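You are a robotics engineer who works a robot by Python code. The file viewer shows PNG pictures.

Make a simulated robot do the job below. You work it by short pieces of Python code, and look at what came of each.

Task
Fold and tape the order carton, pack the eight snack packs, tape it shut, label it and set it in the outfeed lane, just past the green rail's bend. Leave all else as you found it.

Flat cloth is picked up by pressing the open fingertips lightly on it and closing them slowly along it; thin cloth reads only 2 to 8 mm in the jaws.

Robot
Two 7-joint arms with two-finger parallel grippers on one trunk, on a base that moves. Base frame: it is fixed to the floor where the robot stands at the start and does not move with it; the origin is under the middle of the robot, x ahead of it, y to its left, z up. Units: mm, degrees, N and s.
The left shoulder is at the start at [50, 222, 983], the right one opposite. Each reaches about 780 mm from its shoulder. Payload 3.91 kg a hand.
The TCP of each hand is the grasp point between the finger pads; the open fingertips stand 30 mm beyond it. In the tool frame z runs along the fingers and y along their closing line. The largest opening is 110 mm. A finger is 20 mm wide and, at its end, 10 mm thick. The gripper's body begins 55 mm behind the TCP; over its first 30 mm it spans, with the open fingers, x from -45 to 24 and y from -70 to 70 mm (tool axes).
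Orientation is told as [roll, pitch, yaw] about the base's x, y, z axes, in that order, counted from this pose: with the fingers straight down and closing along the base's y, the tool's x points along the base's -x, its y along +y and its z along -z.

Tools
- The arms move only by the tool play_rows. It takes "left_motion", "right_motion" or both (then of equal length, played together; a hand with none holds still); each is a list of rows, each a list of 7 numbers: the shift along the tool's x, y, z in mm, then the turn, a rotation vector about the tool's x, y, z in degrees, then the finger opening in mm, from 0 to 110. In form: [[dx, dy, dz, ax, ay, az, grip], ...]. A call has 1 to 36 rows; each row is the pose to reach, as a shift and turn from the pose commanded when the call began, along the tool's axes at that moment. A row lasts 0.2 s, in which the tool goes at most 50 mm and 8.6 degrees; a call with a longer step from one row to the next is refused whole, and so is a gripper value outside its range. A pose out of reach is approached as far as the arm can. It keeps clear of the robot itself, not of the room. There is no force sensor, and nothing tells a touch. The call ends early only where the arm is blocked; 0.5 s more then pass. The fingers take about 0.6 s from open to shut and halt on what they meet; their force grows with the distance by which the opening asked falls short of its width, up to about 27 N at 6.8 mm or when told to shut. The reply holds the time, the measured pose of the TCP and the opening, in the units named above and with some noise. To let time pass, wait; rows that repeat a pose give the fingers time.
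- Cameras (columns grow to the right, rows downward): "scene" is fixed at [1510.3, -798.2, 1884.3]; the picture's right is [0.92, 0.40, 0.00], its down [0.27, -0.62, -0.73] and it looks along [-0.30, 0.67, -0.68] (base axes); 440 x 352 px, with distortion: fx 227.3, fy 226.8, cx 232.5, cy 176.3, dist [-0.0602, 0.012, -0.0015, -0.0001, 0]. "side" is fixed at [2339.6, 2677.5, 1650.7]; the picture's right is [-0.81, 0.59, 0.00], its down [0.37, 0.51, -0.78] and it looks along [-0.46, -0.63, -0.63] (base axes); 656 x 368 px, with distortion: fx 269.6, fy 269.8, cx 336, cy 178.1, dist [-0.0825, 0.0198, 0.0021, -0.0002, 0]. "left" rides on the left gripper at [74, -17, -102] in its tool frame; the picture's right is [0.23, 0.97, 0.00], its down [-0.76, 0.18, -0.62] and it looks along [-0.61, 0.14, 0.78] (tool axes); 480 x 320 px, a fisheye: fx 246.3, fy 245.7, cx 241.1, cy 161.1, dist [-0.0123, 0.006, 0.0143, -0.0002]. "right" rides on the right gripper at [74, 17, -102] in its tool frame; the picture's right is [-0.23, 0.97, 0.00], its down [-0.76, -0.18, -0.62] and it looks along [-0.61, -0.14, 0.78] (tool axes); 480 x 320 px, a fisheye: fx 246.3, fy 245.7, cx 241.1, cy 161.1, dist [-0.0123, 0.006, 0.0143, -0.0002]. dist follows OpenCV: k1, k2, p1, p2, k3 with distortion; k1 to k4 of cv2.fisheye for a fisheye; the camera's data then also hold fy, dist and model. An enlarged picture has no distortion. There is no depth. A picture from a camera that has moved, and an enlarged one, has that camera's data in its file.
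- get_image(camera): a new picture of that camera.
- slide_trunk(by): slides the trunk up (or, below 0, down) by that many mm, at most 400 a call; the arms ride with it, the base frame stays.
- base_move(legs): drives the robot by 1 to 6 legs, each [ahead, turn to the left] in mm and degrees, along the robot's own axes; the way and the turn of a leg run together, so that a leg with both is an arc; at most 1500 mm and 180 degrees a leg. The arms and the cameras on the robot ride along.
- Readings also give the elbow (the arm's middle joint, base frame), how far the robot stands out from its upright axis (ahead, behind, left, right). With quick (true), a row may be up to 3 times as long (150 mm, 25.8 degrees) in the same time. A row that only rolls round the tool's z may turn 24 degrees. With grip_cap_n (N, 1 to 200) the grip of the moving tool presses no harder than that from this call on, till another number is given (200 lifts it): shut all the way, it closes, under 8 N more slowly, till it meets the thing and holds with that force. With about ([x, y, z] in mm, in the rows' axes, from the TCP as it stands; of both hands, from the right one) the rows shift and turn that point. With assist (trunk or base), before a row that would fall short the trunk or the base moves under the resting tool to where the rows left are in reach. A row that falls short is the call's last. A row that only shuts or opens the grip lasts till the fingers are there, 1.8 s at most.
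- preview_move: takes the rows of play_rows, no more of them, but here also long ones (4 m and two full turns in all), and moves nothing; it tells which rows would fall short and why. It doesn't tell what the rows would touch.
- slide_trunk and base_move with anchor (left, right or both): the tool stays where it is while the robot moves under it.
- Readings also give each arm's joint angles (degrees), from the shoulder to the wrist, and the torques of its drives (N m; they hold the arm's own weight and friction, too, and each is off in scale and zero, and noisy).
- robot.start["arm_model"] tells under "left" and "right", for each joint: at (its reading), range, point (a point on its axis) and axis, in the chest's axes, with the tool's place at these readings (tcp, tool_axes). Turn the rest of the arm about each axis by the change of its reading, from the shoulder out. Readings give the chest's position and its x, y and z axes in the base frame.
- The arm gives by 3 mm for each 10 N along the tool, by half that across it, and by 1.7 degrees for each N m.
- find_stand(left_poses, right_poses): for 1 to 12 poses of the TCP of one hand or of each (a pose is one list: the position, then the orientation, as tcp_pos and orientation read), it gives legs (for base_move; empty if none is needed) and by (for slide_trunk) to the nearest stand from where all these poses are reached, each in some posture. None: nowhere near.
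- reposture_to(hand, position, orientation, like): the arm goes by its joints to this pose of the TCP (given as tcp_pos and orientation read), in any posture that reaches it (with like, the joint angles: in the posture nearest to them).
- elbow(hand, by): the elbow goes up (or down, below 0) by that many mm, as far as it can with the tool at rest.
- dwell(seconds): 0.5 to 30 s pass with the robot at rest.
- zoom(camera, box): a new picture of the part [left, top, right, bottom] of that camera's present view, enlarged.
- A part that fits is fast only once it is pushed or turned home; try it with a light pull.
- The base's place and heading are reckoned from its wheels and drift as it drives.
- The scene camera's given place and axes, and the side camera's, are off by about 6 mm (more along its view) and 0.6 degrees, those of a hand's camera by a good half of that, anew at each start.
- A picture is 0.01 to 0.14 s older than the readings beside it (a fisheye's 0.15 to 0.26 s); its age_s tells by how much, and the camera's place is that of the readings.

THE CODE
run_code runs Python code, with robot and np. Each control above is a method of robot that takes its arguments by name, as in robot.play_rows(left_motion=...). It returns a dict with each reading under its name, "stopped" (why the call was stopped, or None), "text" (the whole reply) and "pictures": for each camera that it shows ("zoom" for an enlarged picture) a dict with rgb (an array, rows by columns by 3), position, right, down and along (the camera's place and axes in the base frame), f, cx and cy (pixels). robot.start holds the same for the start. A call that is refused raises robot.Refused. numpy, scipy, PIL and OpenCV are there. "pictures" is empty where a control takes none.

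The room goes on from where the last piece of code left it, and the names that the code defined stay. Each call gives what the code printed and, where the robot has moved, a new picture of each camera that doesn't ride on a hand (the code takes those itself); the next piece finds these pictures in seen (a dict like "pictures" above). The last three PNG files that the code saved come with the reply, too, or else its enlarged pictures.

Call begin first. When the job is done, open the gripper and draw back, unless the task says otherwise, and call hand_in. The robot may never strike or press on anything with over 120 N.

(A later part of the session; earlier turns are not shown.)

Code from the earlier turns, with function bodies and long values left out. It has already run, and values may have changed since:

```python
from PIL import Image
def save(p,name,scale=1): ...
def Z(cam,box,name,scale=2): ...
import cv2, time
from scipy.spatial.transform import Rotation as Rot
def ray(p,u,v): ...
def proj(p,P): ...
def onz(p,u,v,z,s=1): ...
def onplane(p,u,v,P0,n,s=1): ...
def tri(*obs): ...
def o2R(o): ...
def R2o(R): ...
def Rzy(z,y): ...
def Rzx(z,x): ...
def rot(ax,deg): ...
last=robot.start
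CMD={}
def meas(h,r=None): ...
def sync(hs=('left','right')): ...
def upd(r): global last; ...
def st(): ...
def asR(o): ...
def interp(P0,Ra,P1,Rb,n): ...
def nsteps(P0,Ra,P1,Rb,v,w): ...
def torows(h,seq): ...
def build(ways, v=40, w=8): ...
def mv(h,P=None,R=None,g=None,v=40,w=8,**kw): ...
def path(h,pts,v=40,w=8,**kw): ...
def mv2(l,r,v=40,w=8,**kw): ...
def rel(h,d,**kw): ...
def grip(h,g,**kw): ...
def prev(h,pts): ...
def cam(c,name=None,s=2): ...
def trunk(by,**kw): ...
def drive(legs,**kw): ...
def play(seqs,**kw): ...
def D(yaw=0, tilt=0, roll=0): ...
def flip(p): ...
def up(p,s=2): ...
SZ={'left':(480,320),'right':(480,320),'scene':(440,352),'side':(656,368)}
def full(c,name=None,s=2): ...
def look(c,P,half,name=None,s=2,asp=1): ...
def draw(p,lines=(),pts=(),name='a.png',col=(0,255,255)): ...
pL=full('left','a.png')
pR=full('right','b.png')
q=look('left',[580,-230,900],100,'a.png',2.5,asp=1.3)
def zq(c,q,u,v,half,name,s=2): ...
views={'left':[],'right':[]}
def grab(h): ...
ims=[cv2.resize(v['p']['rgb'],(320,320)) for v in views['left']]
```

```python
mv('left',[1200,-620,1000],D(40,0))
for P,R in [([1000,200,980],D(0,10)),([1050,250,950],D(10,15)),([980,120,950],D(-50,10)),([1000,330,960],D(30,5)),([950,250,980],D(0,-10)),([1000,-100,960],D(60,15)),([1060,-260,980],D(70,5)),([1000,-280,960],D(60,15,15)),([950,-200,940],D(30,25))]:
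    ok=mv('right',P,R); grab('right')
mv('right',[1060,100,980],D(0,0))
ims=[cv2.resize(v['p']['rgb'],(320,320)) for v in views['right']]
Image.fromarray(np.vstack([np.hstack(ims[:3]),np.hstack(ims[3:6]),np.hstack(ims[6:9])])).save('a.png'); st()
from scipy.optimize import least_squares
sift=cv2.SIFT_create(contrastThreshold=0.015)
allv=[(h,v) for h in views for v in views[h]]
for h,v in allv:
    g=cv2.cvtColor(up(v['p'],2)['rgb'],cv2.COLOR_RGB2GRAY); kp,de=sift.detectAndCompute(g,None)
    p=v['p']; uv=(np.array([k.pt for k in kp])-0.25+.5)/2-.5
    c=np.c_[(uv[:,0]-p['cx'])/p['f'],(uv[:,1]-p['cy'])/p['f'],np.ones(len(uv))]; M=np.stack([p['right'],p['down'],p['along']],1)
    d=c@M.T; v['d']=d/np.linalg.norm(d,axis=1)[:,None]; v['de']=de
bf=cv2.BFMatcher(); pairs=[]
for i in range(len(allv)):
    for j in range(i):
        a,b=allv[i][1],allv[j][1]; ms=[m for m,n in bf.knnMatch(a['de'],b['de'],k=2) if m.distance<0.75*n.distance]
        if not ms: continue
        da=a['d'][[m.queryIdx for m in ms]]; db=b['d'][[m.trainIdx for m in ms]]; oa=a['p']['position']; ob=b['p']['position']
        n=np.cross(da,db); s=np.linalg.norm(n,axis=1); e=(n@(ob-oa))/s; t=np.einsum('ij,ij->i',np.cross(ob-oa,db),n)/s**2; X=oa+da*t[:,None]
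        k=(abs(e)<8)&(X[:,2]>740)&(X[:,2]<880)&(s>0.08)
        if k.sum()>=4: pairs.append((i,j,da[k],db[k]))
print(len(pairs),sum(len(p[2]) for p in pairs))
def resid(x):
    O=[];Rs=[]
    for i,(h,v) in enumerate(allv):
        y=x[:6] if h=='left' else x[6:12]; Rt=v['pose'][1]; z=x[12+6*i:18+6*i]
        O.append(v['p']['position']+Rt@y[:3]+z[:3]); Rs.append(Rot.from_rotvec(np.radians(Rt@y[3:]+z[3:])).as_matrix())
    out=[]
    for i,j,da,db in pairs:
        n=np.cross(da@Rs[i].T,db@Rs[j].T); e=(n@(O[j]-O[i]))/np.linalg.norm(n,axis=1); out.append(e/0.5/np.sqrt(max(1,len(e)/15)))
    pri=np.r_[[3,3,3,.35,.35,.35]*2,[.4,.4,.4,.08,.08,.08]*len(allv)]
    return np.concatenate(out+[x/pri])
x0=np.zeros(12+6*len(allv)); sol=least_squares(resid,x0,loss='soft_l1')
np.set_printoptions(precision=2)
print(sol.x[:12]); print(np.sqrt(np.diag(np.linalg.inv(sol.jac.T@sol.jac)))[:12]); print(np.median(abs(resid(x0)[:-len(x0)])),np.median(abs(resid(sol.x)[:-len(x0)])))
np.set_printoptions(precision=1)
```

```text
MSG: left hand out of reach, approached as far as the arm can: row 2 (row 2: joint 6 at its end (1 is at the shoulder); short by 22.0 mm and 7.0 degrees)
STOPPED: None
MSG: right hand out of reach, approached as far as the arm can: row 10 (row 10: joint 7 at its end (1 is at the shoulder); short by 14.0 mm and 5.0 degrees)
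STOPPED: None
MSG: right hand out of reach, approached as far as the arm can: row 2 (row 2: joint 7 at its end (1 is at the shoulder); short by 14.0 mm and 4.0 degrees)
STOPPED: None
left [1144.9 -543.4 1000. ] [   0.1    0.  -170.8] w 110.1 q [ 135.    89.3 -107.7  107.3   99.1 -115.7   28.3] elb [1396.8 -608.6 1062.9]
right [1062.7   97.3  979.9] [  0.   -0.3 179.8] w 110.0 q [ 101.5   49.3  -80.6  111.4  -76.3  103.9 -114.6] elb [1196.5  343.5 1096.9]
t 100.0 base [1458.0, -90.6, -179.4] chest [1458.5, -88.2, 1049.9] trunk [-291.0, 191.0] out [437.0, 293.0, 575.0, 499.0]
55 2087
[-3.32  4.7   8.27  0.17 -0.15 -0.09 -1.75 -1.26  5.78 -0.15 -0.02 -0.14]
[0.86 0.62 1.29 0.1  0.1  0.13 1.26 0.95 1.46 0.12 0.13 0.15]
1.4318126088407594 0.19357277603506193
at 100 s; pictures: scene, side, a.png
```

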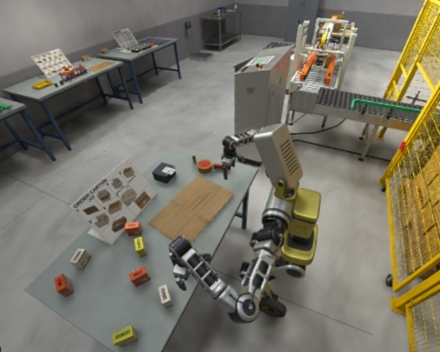

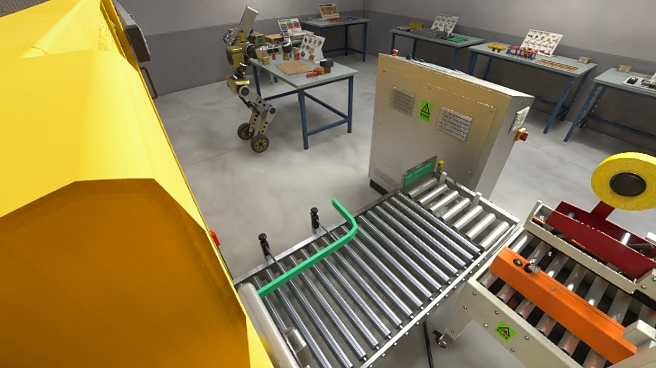

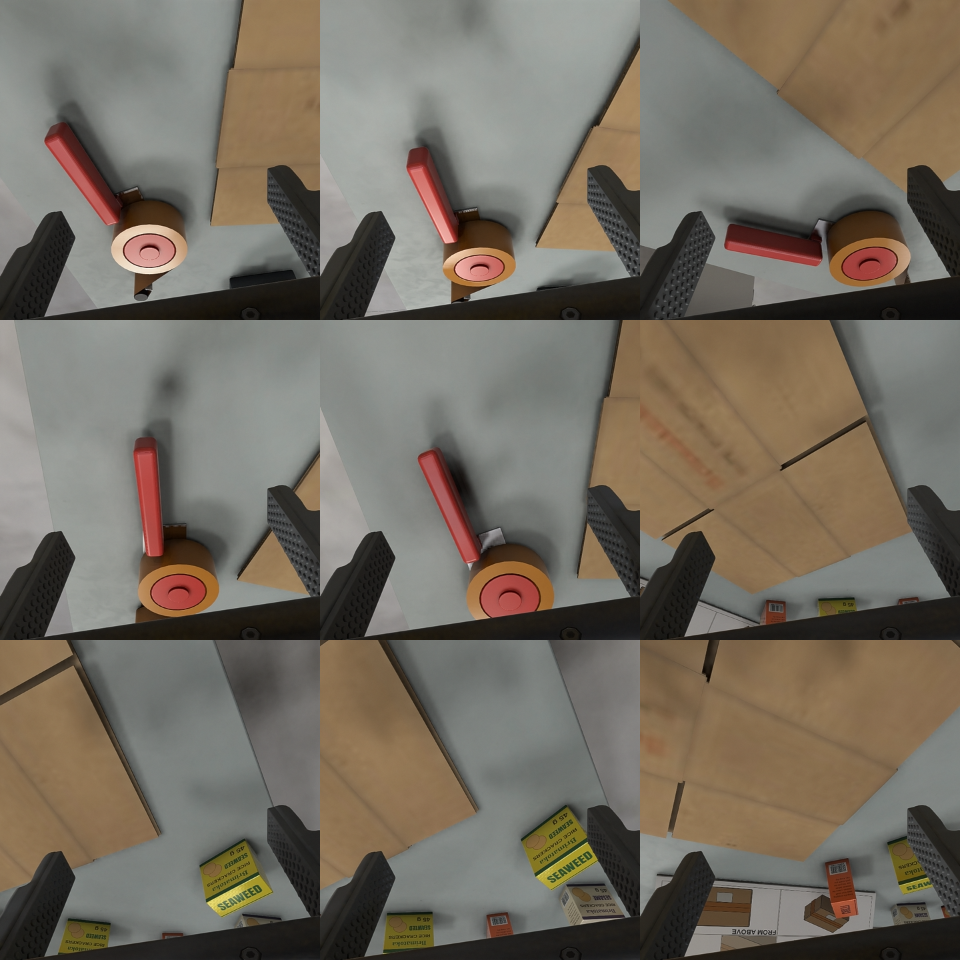

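```python
def fingerlines(h,w=None,pose=None):
    P,R=pose or meas(h); w=last[h+'_width'] if w is None else w; Ls=[]
    for s in (-1,1):
        y=s*w/2
        Ls.append([P+R@np.array(c) for c in [(10,y,-10),(10,y,30),(-10,y,30),(-10,y,-10)]])
        Ls.append([P+R@np.array(c) for c in [(10,y,30),(10,y+s*10,30),(10,y+s*10,10)]])
    return Ls
mv2(([1100,-480,1000],D(0,0),60),(None,None,60)); upd(robot.dwell(seconds=1))
fc={}
for h,n in (('left','a.png'),('right','b.png')):
    P,R=meas(h); fc[h]=(look(h,P+R@np.array([0,0,20]),80),meas(h),last[h+'_width']); draw(fc[h][0],fingerlines(h),name=n)
print(fc['left'][2],fc['right'][2])
```

```text
59.3 59.5
at 102 s; pictures: scene, side, a.png, b.png
```

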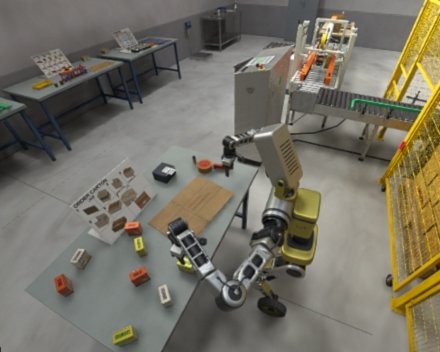

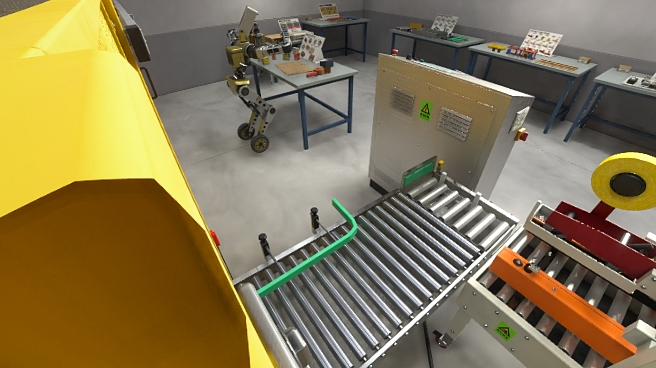

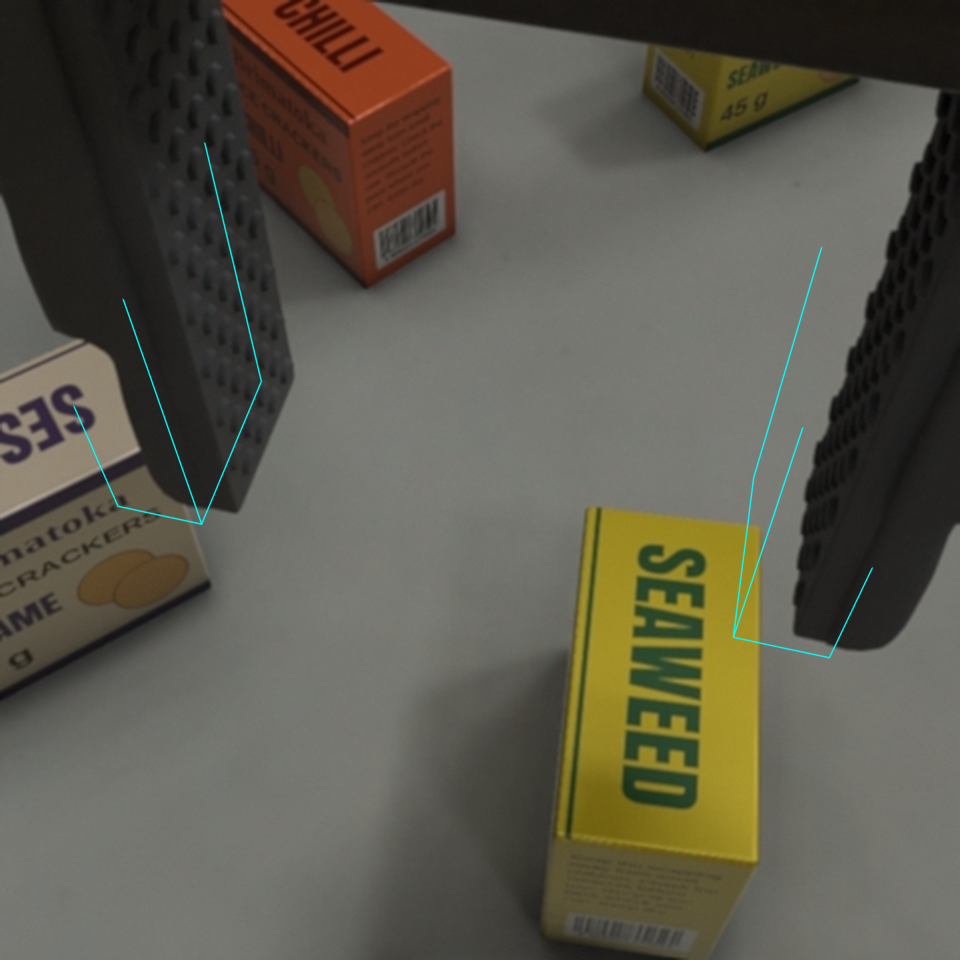

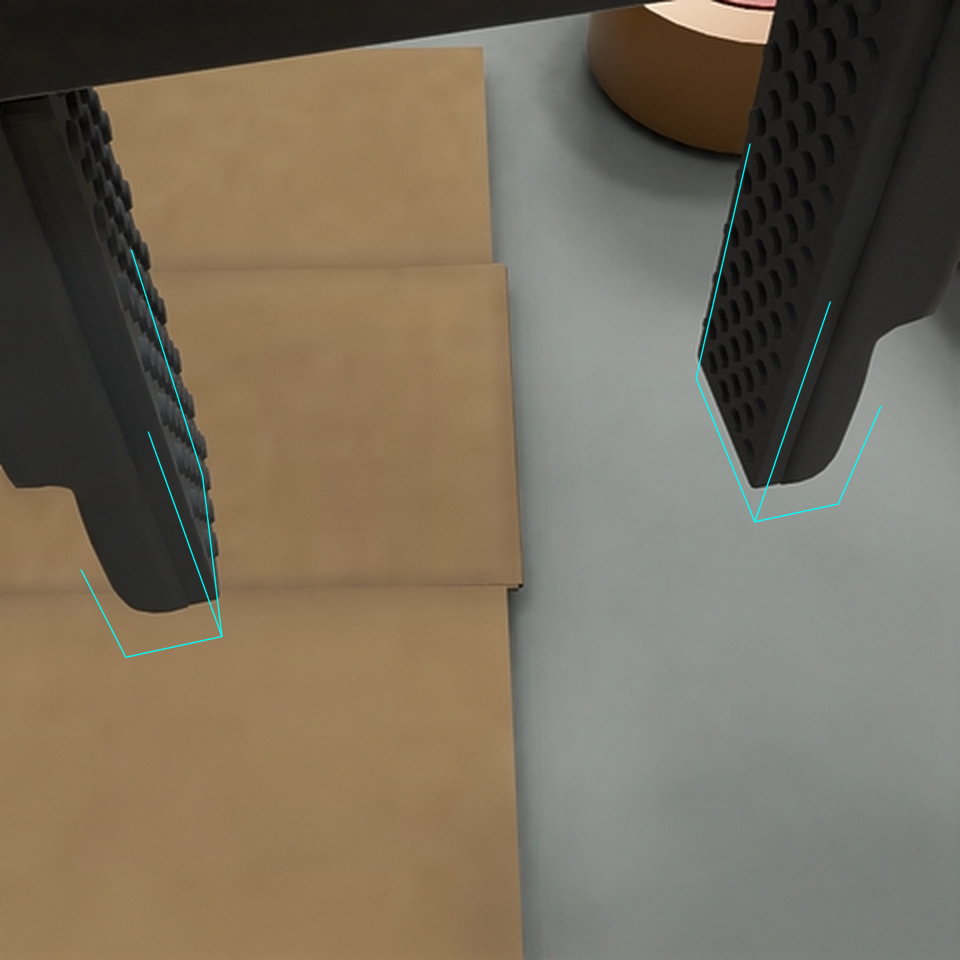

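```python
fobs=[('left',1,1,237,513),('left',1,-1,294,376),('left',-1,1,794,634),('right',1,1,217,599),('right',-1,1,754,488),('right',-1,-1,698,356)]
def resid2(x):
    out=[resid(x[:-2])]
    for h,s,sx,u,v in fobs:
        p,(P,R),w=fc[h]; y=x[:6] if h=='left' else x[6:12]
        o,d=ray(p,u,v); o=o+R@y[:3]; d=Rot.from_rotvec(np.radians(R@y[3:])).apply(d)
        X=P+R@np.array([sx*(9.5+x[-2]),s*w/2,30+x[-1]]); out.append(np.cross(X-o,d)/0.25)
    out.append(x[-2:]/0.6); return np.concatenate(out)
sol2=least_squares(resid2,np.r_[sol.x,0,0],loss='soft_l1')
np.set_printoptions(precision=2); print(sol2.x[:12],sol2.x[-2:]); print(resid2(sol2.x)[-20:]*.25); np.set_printoptions(precision=1)
CAL={'left':sol2.x[:6],'right':sol2.x[6:12]}
CAMT={'left':np.array([74,-17,-102.]),'right':np.array([74,17,-102.])}
def fix(c,p):
    if c not in CAL: return p
    q=dict(p); R=meas(c)[1]; y=CAL[c]; q['position']=np.array(p['position'])+R@y[:3]; M=Rot.from_rotvec(np.radians(R@y[3:]))
    for k in('right','down','along'): q[k]=M.apply(np.array(p[k],float))
    return q
def full(c,name=None,s=2):
    p=fix(c,robot.get_image(camera=c)['pictures'][c])
    if c in('left','right') and p['down'][2]>0: p=flip(p)
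    p=up(p,s)
    if name: save(p,name)
    return p
def look(c,P,half,name=None,s=2,asp=1):
    p=fix(c,robot.get_image(camera=c)['pictures'][c]); u,v=proj(p,P)[0]; W,H=SZ[c]
    hw=min(half*asp,W/2); hh=min(half,H/2)
    u=np.clip(u,hw,W-hw); v=np.clip(v,hh,H-hh)
    q=fix(c,robot.zoom(camera=c,box=[int(u-hw),int(v-hh),int(u+hw),int(v+hh)])['pictures']['zoom'])
    if c in('left','right') and q['down'][2]>0: q=flip(q)
    q=up(q,s)
    if name: save(q,name)
    return q
mv2(([1060,-270,930],D(0,5),110),([1080,20,930],D(0,5),110)); upd(robot.dwell(seconds=.5))
pL=look('left',[980,-200,770],130,'a.png',2.2); pR=look('right',[980,-50,770],130,'b.png',2.2)
```

```text
[-1.18  5.8   6.38  0.17 -0.19  0.02  1.74 -0.11  4.08 -0.12 -0.12 -0.03] [-0.22  0.37]
[ 0.07  0.08 -0.06  0.24  0.08 -0.18  0.08 -0.2  -0.07  0.13  0.29 -0.1  -0.05  0.01  0.03 -0.14 -0.05  0.07 -0.09  0.15]
at 104 s; pictures: scene, side, a.png, b.png
```

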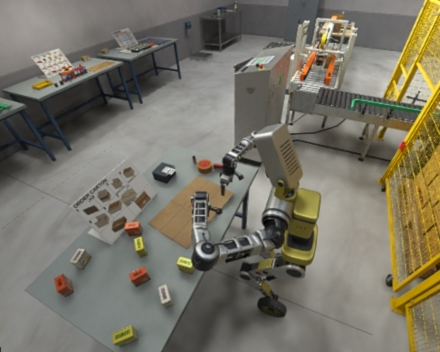

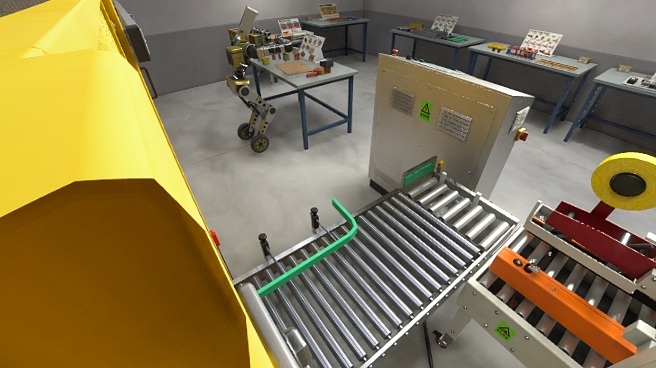

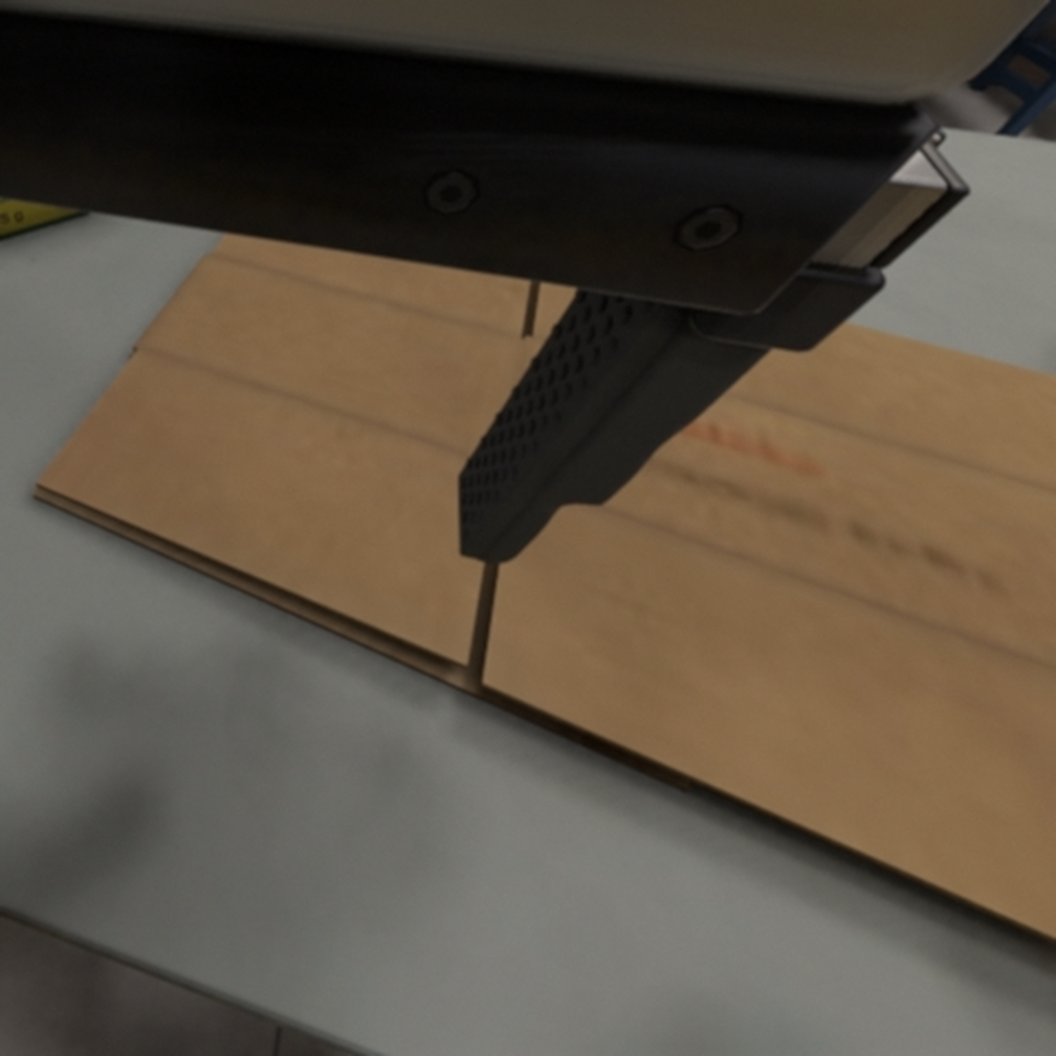

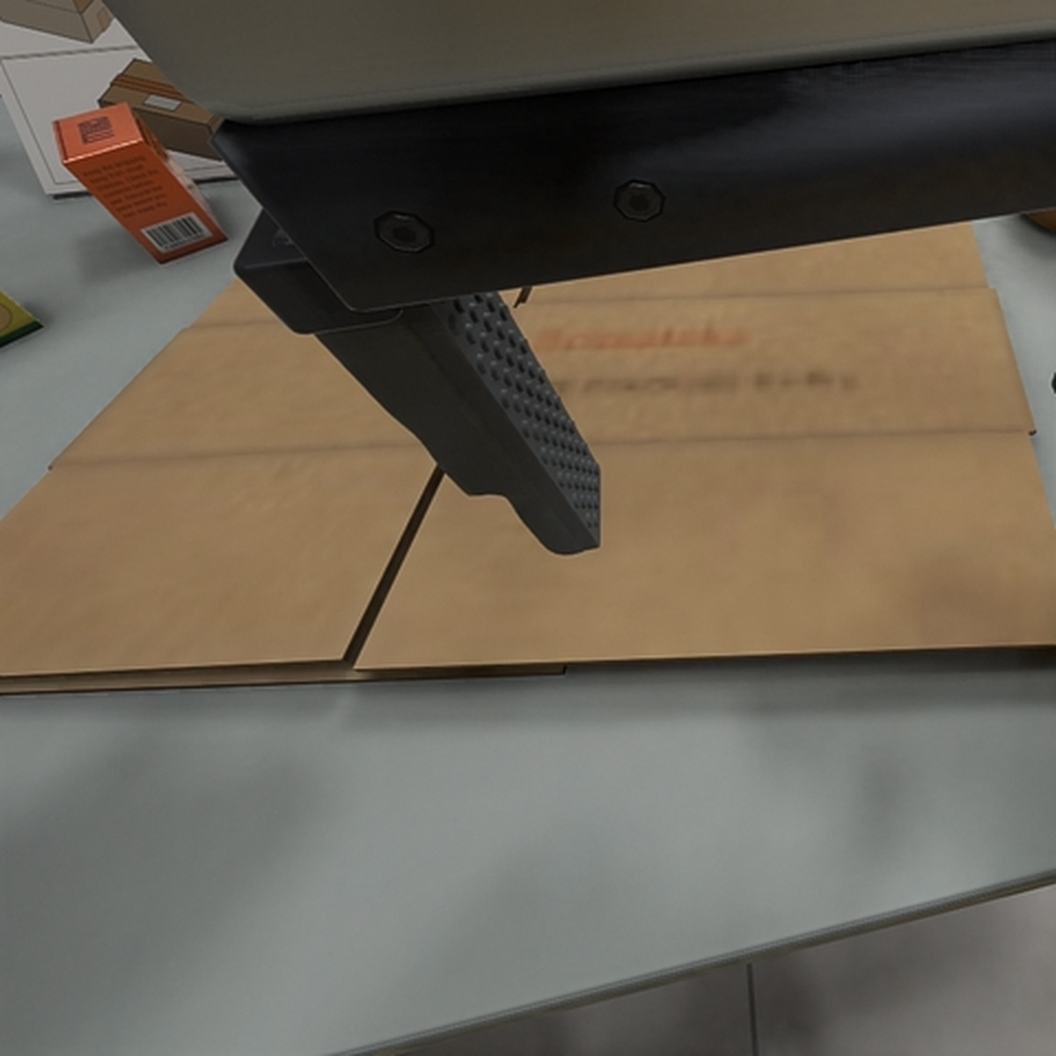

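```python
for nm,a,b in [('toplong',(482,685),(355,667)),('topshort',(467,666),(343,658)),('botlong',(689,792),(565,675)),('A wall',(132,352),(49,468)),('far slot',(528,337),(518,306))]:
    print(nm,tri((pL,*a),(pR,*b)))
print('A corner',onz(pL,38,485,766),onz(pL,34,497,760))
print('C',onz(pR,1035,432,772),onz(pR,997,289,772),onz(pR,1050,645,772),onz(pR,192,325,766))
print('edge',onz(pL,0,912,760),onz(pL,355,1053,760),onz(pR,330,1053,760),onz(pR,1050,871,760))
```

```text
toplong (array([1035. , -163.5,  769.2]), [1.8, 1.8])
topshort (array([1029.9, -168.7,  769.5]), [1.3, 1.3])
botlong (array([1050.8,  -90.7,  757.8]), [0.9, 0.9])
A wall (array([ 893. , -341.2,  761.2]), [2.0, 2.0])
far slot (array([ 836.7, -124.6,  772.1]), [0.0, 0.0])
A corner [ 994.1 -355.9  766. ] [ 997.2 -357.5  760. ]
C [994.8 125.1 772. ] [892.6 147.6 772. ] [1087.7   89.   772. ] [ 797.3 -313.4  766. ]
edge [1137.1 -310.4  760. ] [1142.3 -202.7  760. ] [1139.7 -148.   760. ] [1148.6   63.   760. ]
at 104 s; pictures: none, as the robot has not moved
```

```python
def avg(h,n=5):
    Ps=[];T=[]
    for i in range(n):
        upd(robot.dwell(seconds=0.5)); Ps.append(meas(h)[0]); T.append(last[h+'_joint torques'])
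    return np.mean(Ps,0),np.std(Ps,0),np.mean(T,0)
mv('right',[1090,190,810],D(0,0),0); print(avg('right'))
for z in (794,791,789,787,785):
    mv('right',[1090,190,z],v=8); print(z,avg('right',3))
mv('right',[1090,190,860]); st()
```

```text
(array([1091.4,  189.7,  809.1]), array([0., 0., 0.]), array([ 8.2,  1.4,  5.8,  0.5,  0. ,  0. , -0.1]))
794 (array([1090.4,  189.2,  794.5]), array([0., 0., 0.]), array([ 8.4,  1.8,  5.8,  0.7,  0. ,  0. , -0.1]))
791 (array([1089.6,  188.4,  791.6]), array([0. , 0.1, 0. ]), array([ 8.4,  1.9,  5.9,  0.7,  0. ,  0. , -0.1]))
789 (array([1090.8,  187.7,  789.5]), array([0., 0., 0.]), array([ 6.7,  2.3,  4.4,  1. ,  0.3,  0.4, -0.1]))
787 (array([1090.7,  187.7,  789.5]), array([0., 0., 0.]), array([ 6.2,  1.9,  3.9, -0.1, -0.3,  0.1, -0.1]))
note: right off by [ 0.8 -2.3  4.5]
785 (array([1090.7,  187.7,  789.5]), array([0., 0., 0.]), array([ 5. ,  1.7,  2.9, -0.3, -0.4, -0.1, -0.1]))
left [1059.7 -271.3  932.4] [  -0.3   -5.4 -179.7] w 109.9 q [ 119.5   47.4 -109.6  116.1  104.1  -81.5   64.3] elb [1222.8 -522.9 1143.4]
right [1092.   190.1  861.4] [  0.1  -0.1 179.9] w 0.2 q [  92.6   70.9  -91.3  122.4  -88.6   90.4 -127.5] elb [1285.8  404.2 1050.2]
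t 120.4 base [1458.0, -90.6, -179.4] chest [1458.7, -88.9, 1042.5] trunk [-291.0, 191.0] out [440.0, 293.0, 495.0, 559.0]
at 120 s; pictures: scene, side
```

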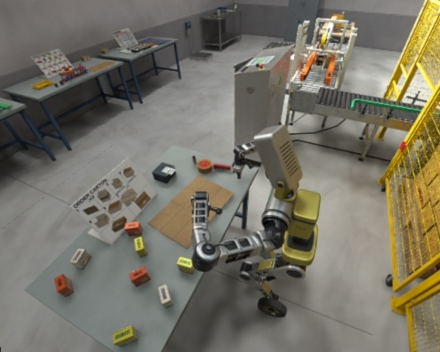

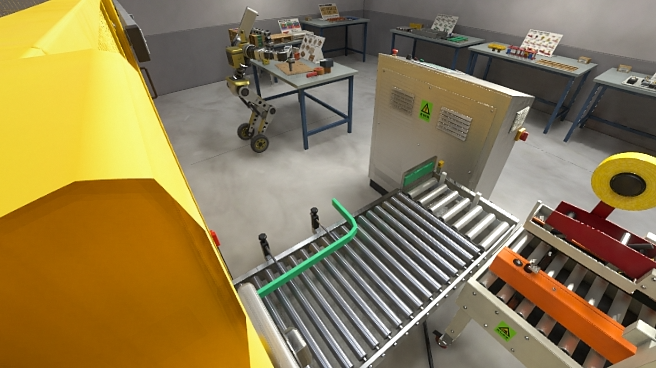

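```python
TZ=759.5
ez=np.array([0,0,1.]); u=np.array([0.198,0.980,0]); u/=np.linalg.norm(u); n=np.cross(u,ez); O=np.array([843,-329.7,TZ])
def Cc(a,b,z): return O+a*u+b*n+z*ez
def tcp(pt,R,off): return np.array(pt,float)-R@np.array(off,float)
def pt(h,off): P,R=meas(h); return P+R@np.array(off,float)
def toC(X): d=np.array(X)-O; return np.array([d@u,d@n,d[2]])
yawC=-11.4
RL=D(yawC,10)
path('left',[(tcp(Cc(215,0,60),RL,[10,0,30]),RL,0)]); mv('left',tcp(Cc(215,0,12),RL,[10,0,30]),v=15)
s=np.sin(np.radians(45)); RS=Rzx(-n*s-ez*s,-u)
mv('right',tcp(Cc(400,175,80),RS,[0,-25,30]),RS,50); st()
mv('right',tcp(Cc(400,165,12),RS,[0,-25,30]),v=20); upd(robot.dwell(seconds=.5))
print(toC(pt('left',[10,0,30])),toC(pt('right',[0,-25,30])))
q=look('right',pt('right',[0,-25,30]),60); draw(q,[[Cc(200,155,11.3),Cc(473,155,11.3)]]+fingerlines('right'),name='a.png')
q=look('left',pt('right',[0,-25,30]),40,'b.png')
```

```text
MSG: right hand out of reach, approached as far as the arm can: row 9 (row 9: joint 4 at its end (1 is at the shoulder); short by 6.0 mm and 4.0 degrees)
STOPPED: None
left [ 880.5 -117.6  806. ] [ -0.3 -10.3 168.9] w 0.0 q [  93.8    4.7 -109.9   56.3   97.8  -67.9   39.1] elb [1111.6 -321.1 1054.9]
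right [1094.9   89.5  872.4] [ 27.8 -10.4 117.8] w 49.7 q [  86.9   62.7  -88.8  143.8 -120.6   82.   -36.5] elb [1247.9  387.2 1038.2]
t 125.4 base [1458.0, -90.6, -179.4] chest [1459.4, -87.9, 1044.1] trunk [-286.0, 197.0] out [616.0, 293.0, 301.0, 535.0]
[215.5  -0.8  15.2] [409.9 168.9  12.6]
at 127 s; pictures: scene, side, a.png, b.png
```

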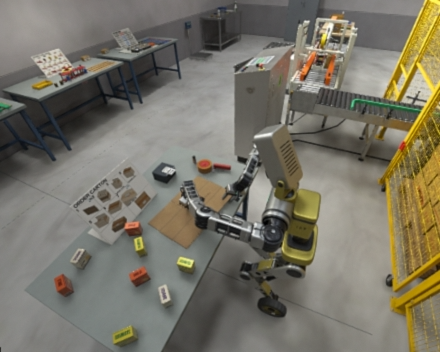

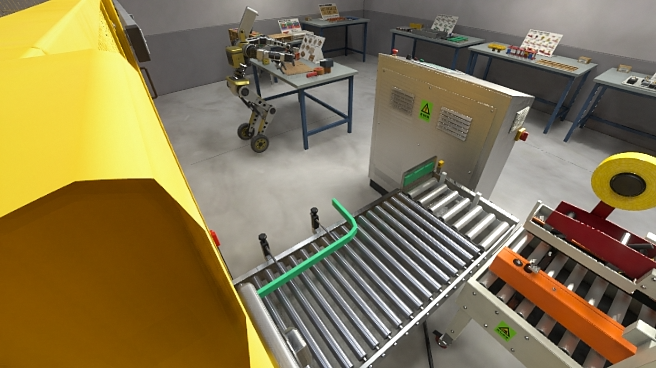

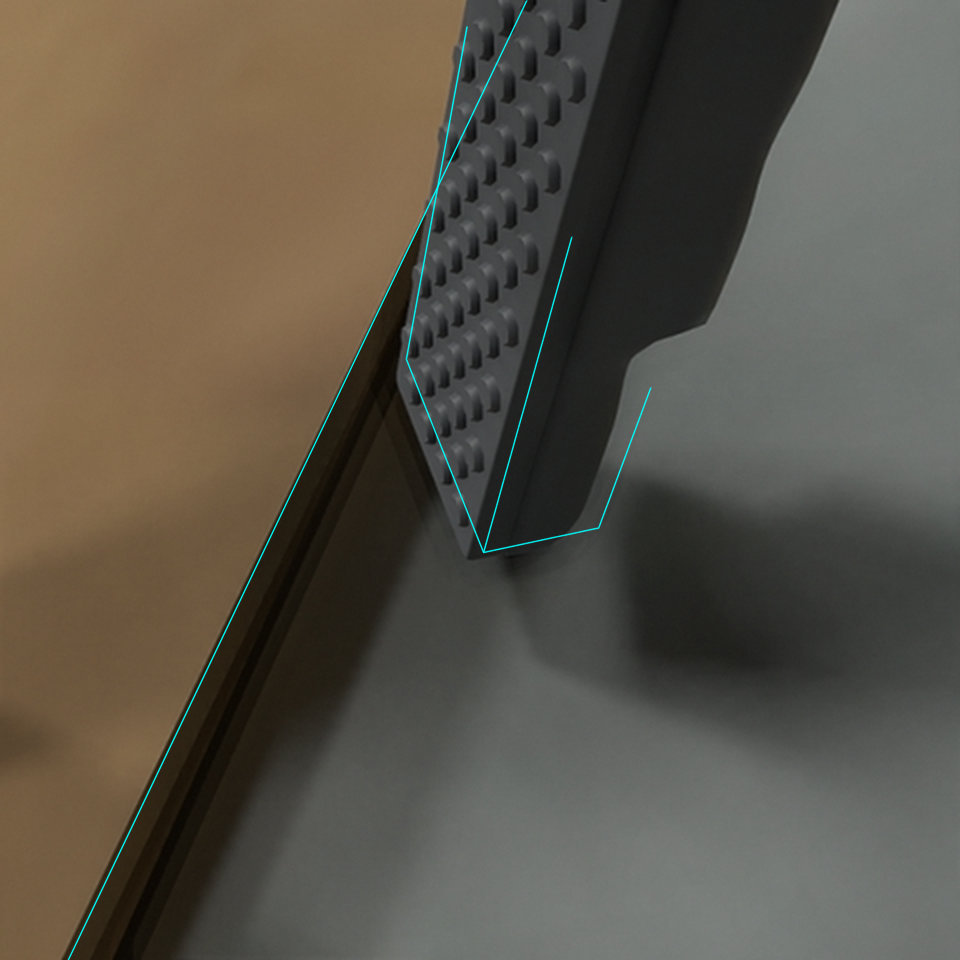

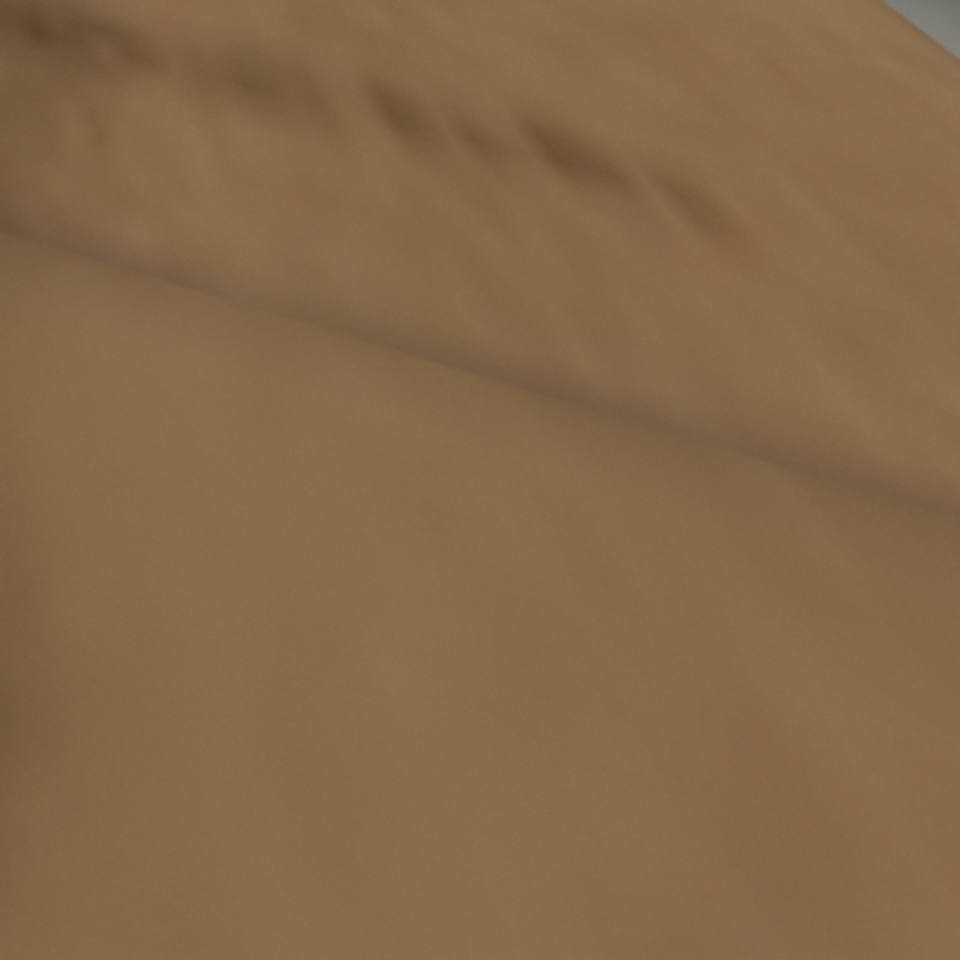

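```python
class Short(Exception): pass
_play=play
def play(seqs,soft=False,**kw):
    ok=_play(seqs,**kw)
    if not ok and not soft: st(); raise Short()
    return ok
def fine(h,P=None,R=None,n=2,tol=0.7):
    # correct the small free-air lag
    P=CMD[h][0].copy() if P is None else np.array(P,float)
    for i in range(n):
        e=P-meas(h)[0]
        if np.linalg.norm(e)<tol: break
        mv(h,CMD[h][0]+np.clip(e,-4,4))
rel('right',[0,0,20])
trunk(70); st()
mv('right',tcp(Cc(400,172,25),RS,[0,-25,30]),RS,50)
mv('right',tcp(Cc(400,163,10),RS,[0,-25,30]),v=10)
mv('left',tcp(Cc(215,0,30),RL,[10,0,30]),RL); mv('left',tcp(Cc(215,0,11),RL,[10,0,30]),v=8)
upd(robot.dwell(seconds=.5)); st()
print(toC(pt('left',[10,0,30])),toC(pt('right',[0,-25,30])))
q=look('right',pt('right',[0,-25,30]),60); draw(q,[[Cc(200,155,11.3),Cc(473,155,11.3)]]+fingerlines('right'),name='a.png')
```

```text
left [ 879.9 -117.8  874.2] [ -0.3 -10.3 168.9] w 0.0 q [  93.8    4.7 -109.9   56.2   97.9  -67.9   39.1] elb [1114.9 -319.7 1126.6]
right [1086.8   28.1  899.4] [ 27.8 -10.3 118. ] w 49.7 q [  82.    46.3  -94.   137.8 -130.4   84.8  -25.8] elb [1184.8  330.5 1079.2]
t 129.2 base [1458.0, -90.6, -179.4] chest [1458.4, -89.3, 1112.0] trunk [-356.0, 127.0] out [616.0, 293.0, 300.0, 484.0]
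note: left off by [-0.3 -1.1  4.3]
left [ 880.7 -119.1  806.1] [  0.4 -10.1 168.2] w 0.0 q [  85.6    2.4 -111.    50.9   93.6  -62.9   37.6] elb [1113.9 -308.9 1083.6]
right [1085.4   30.   808. ] [45.2 -0.1 78.7] w 49.7 q [  71.9   32.4 -114.2  129.5 -164.    97.8   29.5] elb [1156.6  273.5 1024.8]
t 133.9 base [1458.0, -90.6, -179.4] chest [1458.6, -88.2, 1113.0] trunk [-356.0, 127.0] out [614.0, 293.0, 293.0, 434.0]
[213.7  -0.2  15.3] [400.6 162.7   9.6]
at 134 s; pictures: scene, side, a.png
```

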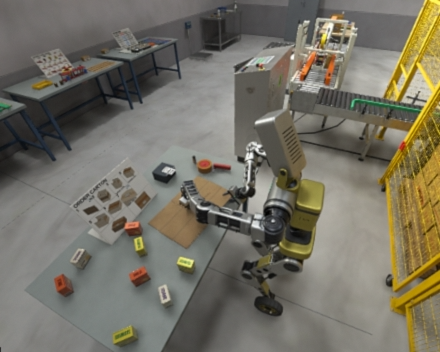

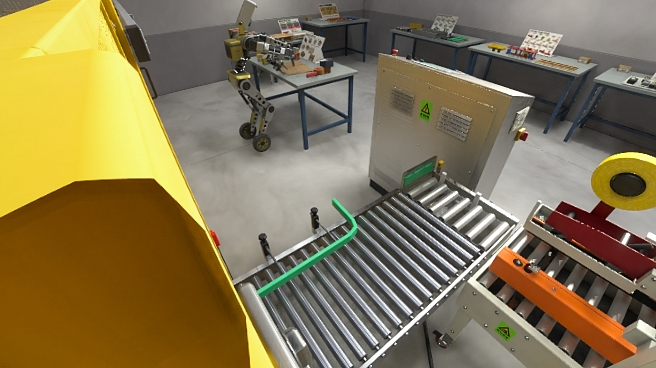

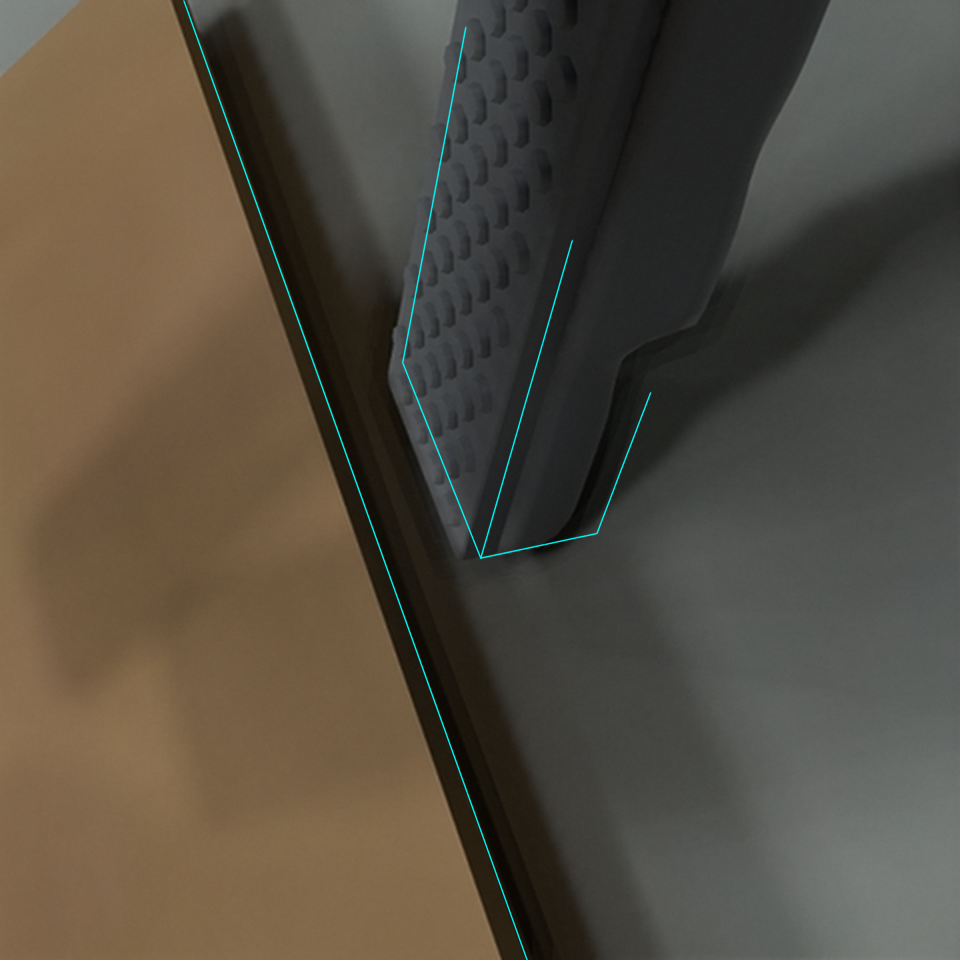

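```python
off=[0,-25,30]
mv('right',tcp(Cc(400,160,8.3),RS,off),v=5); print(toC(pt('right',off)))
mv('right',tcp(Cc(400,152.5,8.3),RS,off),v=3); print(toC(pt('right',off)))
q=look('right',pt('right',off),60,'a.png')
path('right',[(tcp(Cc(400,55+97*np.cos(a),9+97*np.sin(a)),RS,off),) for a in np.radians([3,6,9,12,15])],v=5); print(toC(pt('right',off)))
q=look('right',pt('right',off),60,'b.png'); full('left','c.png')
```

```text
[400.4 160.7   9. ]
[400.4 152.9   8. ]
[400.8 148.4  34.5]
at 138 s; pictures: scene, side, a.png, b.png, c.png
```

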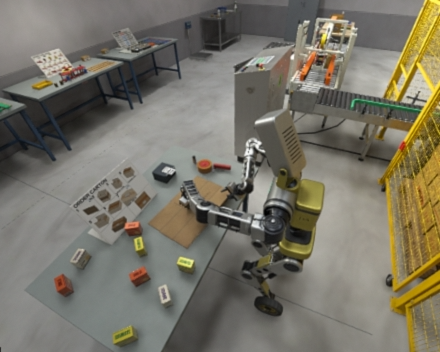

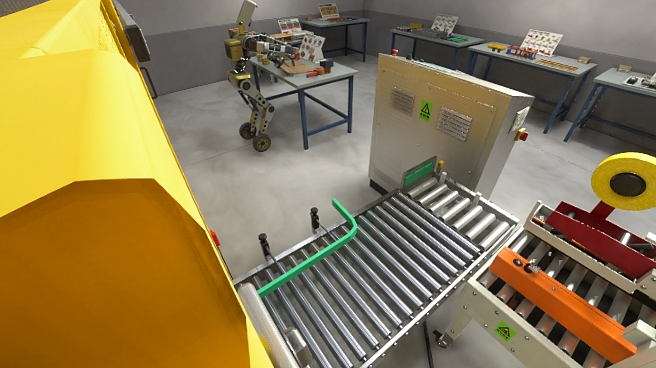

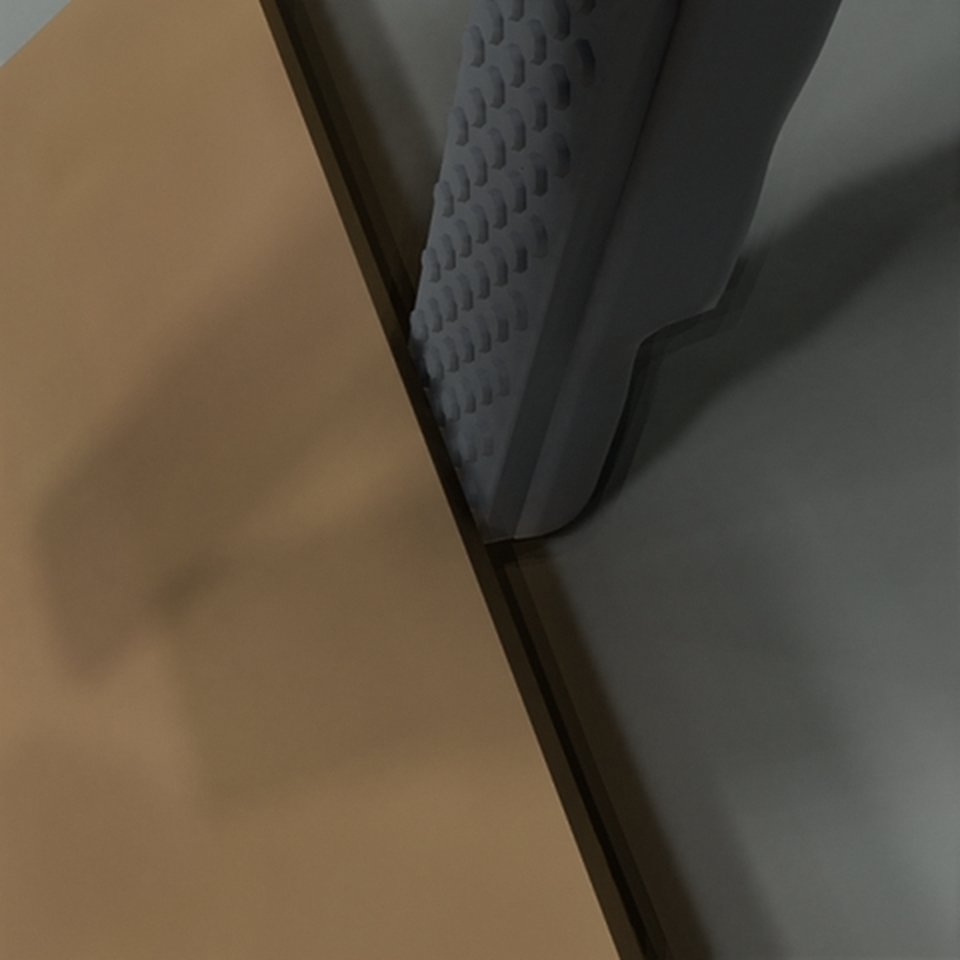

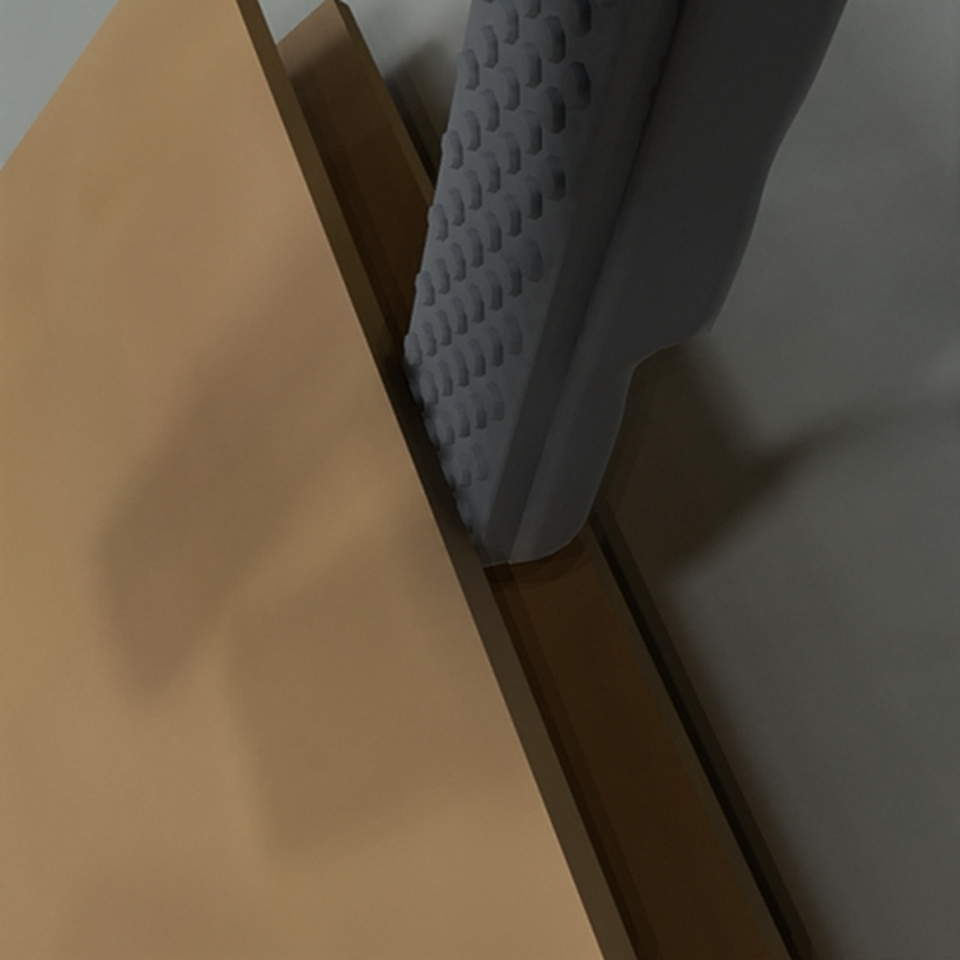

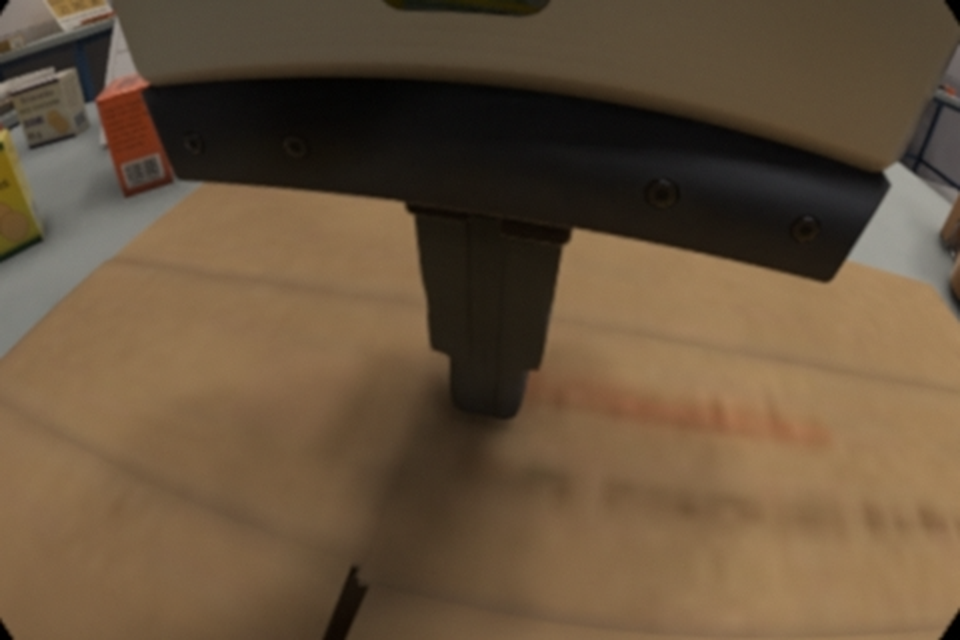

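```python
pts=[(tcp(Cc(400,55+r*np.cos(np.radians(a)),12+r*np.sin(np.radians(a))),RS,off),) for a,r in [(16,94),(20,90),(25,86),(30,82),(35,78),(40,74),(45,70)]]
path('right',pts,v=8); print(toC(pt('right',off)))
q=full('right','a.png'); st()
look('side',Cc(300,50,40),22,'b.png',1.5,asp=1.7); look('scene',Cc(300,50,40),45,'c.png',2,asp=1.25)
```

```text
[400.7 106.4  60.5]
left [ 876.1 -119.   806.8] [  0.4 -10.7 168.3] w 0.0 q [  85.8    2.5 -111.1   50.8   93.2  -62.4   37.8] elb [1115.3 -311.1 1084.3]
right [1029.9   41.1  858.9] [44.8 -0.4 78.7] w 50.8 q [  82.    36.9 -108.9  127.2 -152.4   90.8   21.1] elb [1154.9  293.7 1071.6]
t 140.3 base [1458.0, -90.6, -179.4] chest [1458.4, -88.0, 1113.4] trunk [-356.0, 127.0] out [617.0, 293.0, 293.0, 452.0]
at 140 s; pictures: scene, side, a.png, b.png, c.png
```

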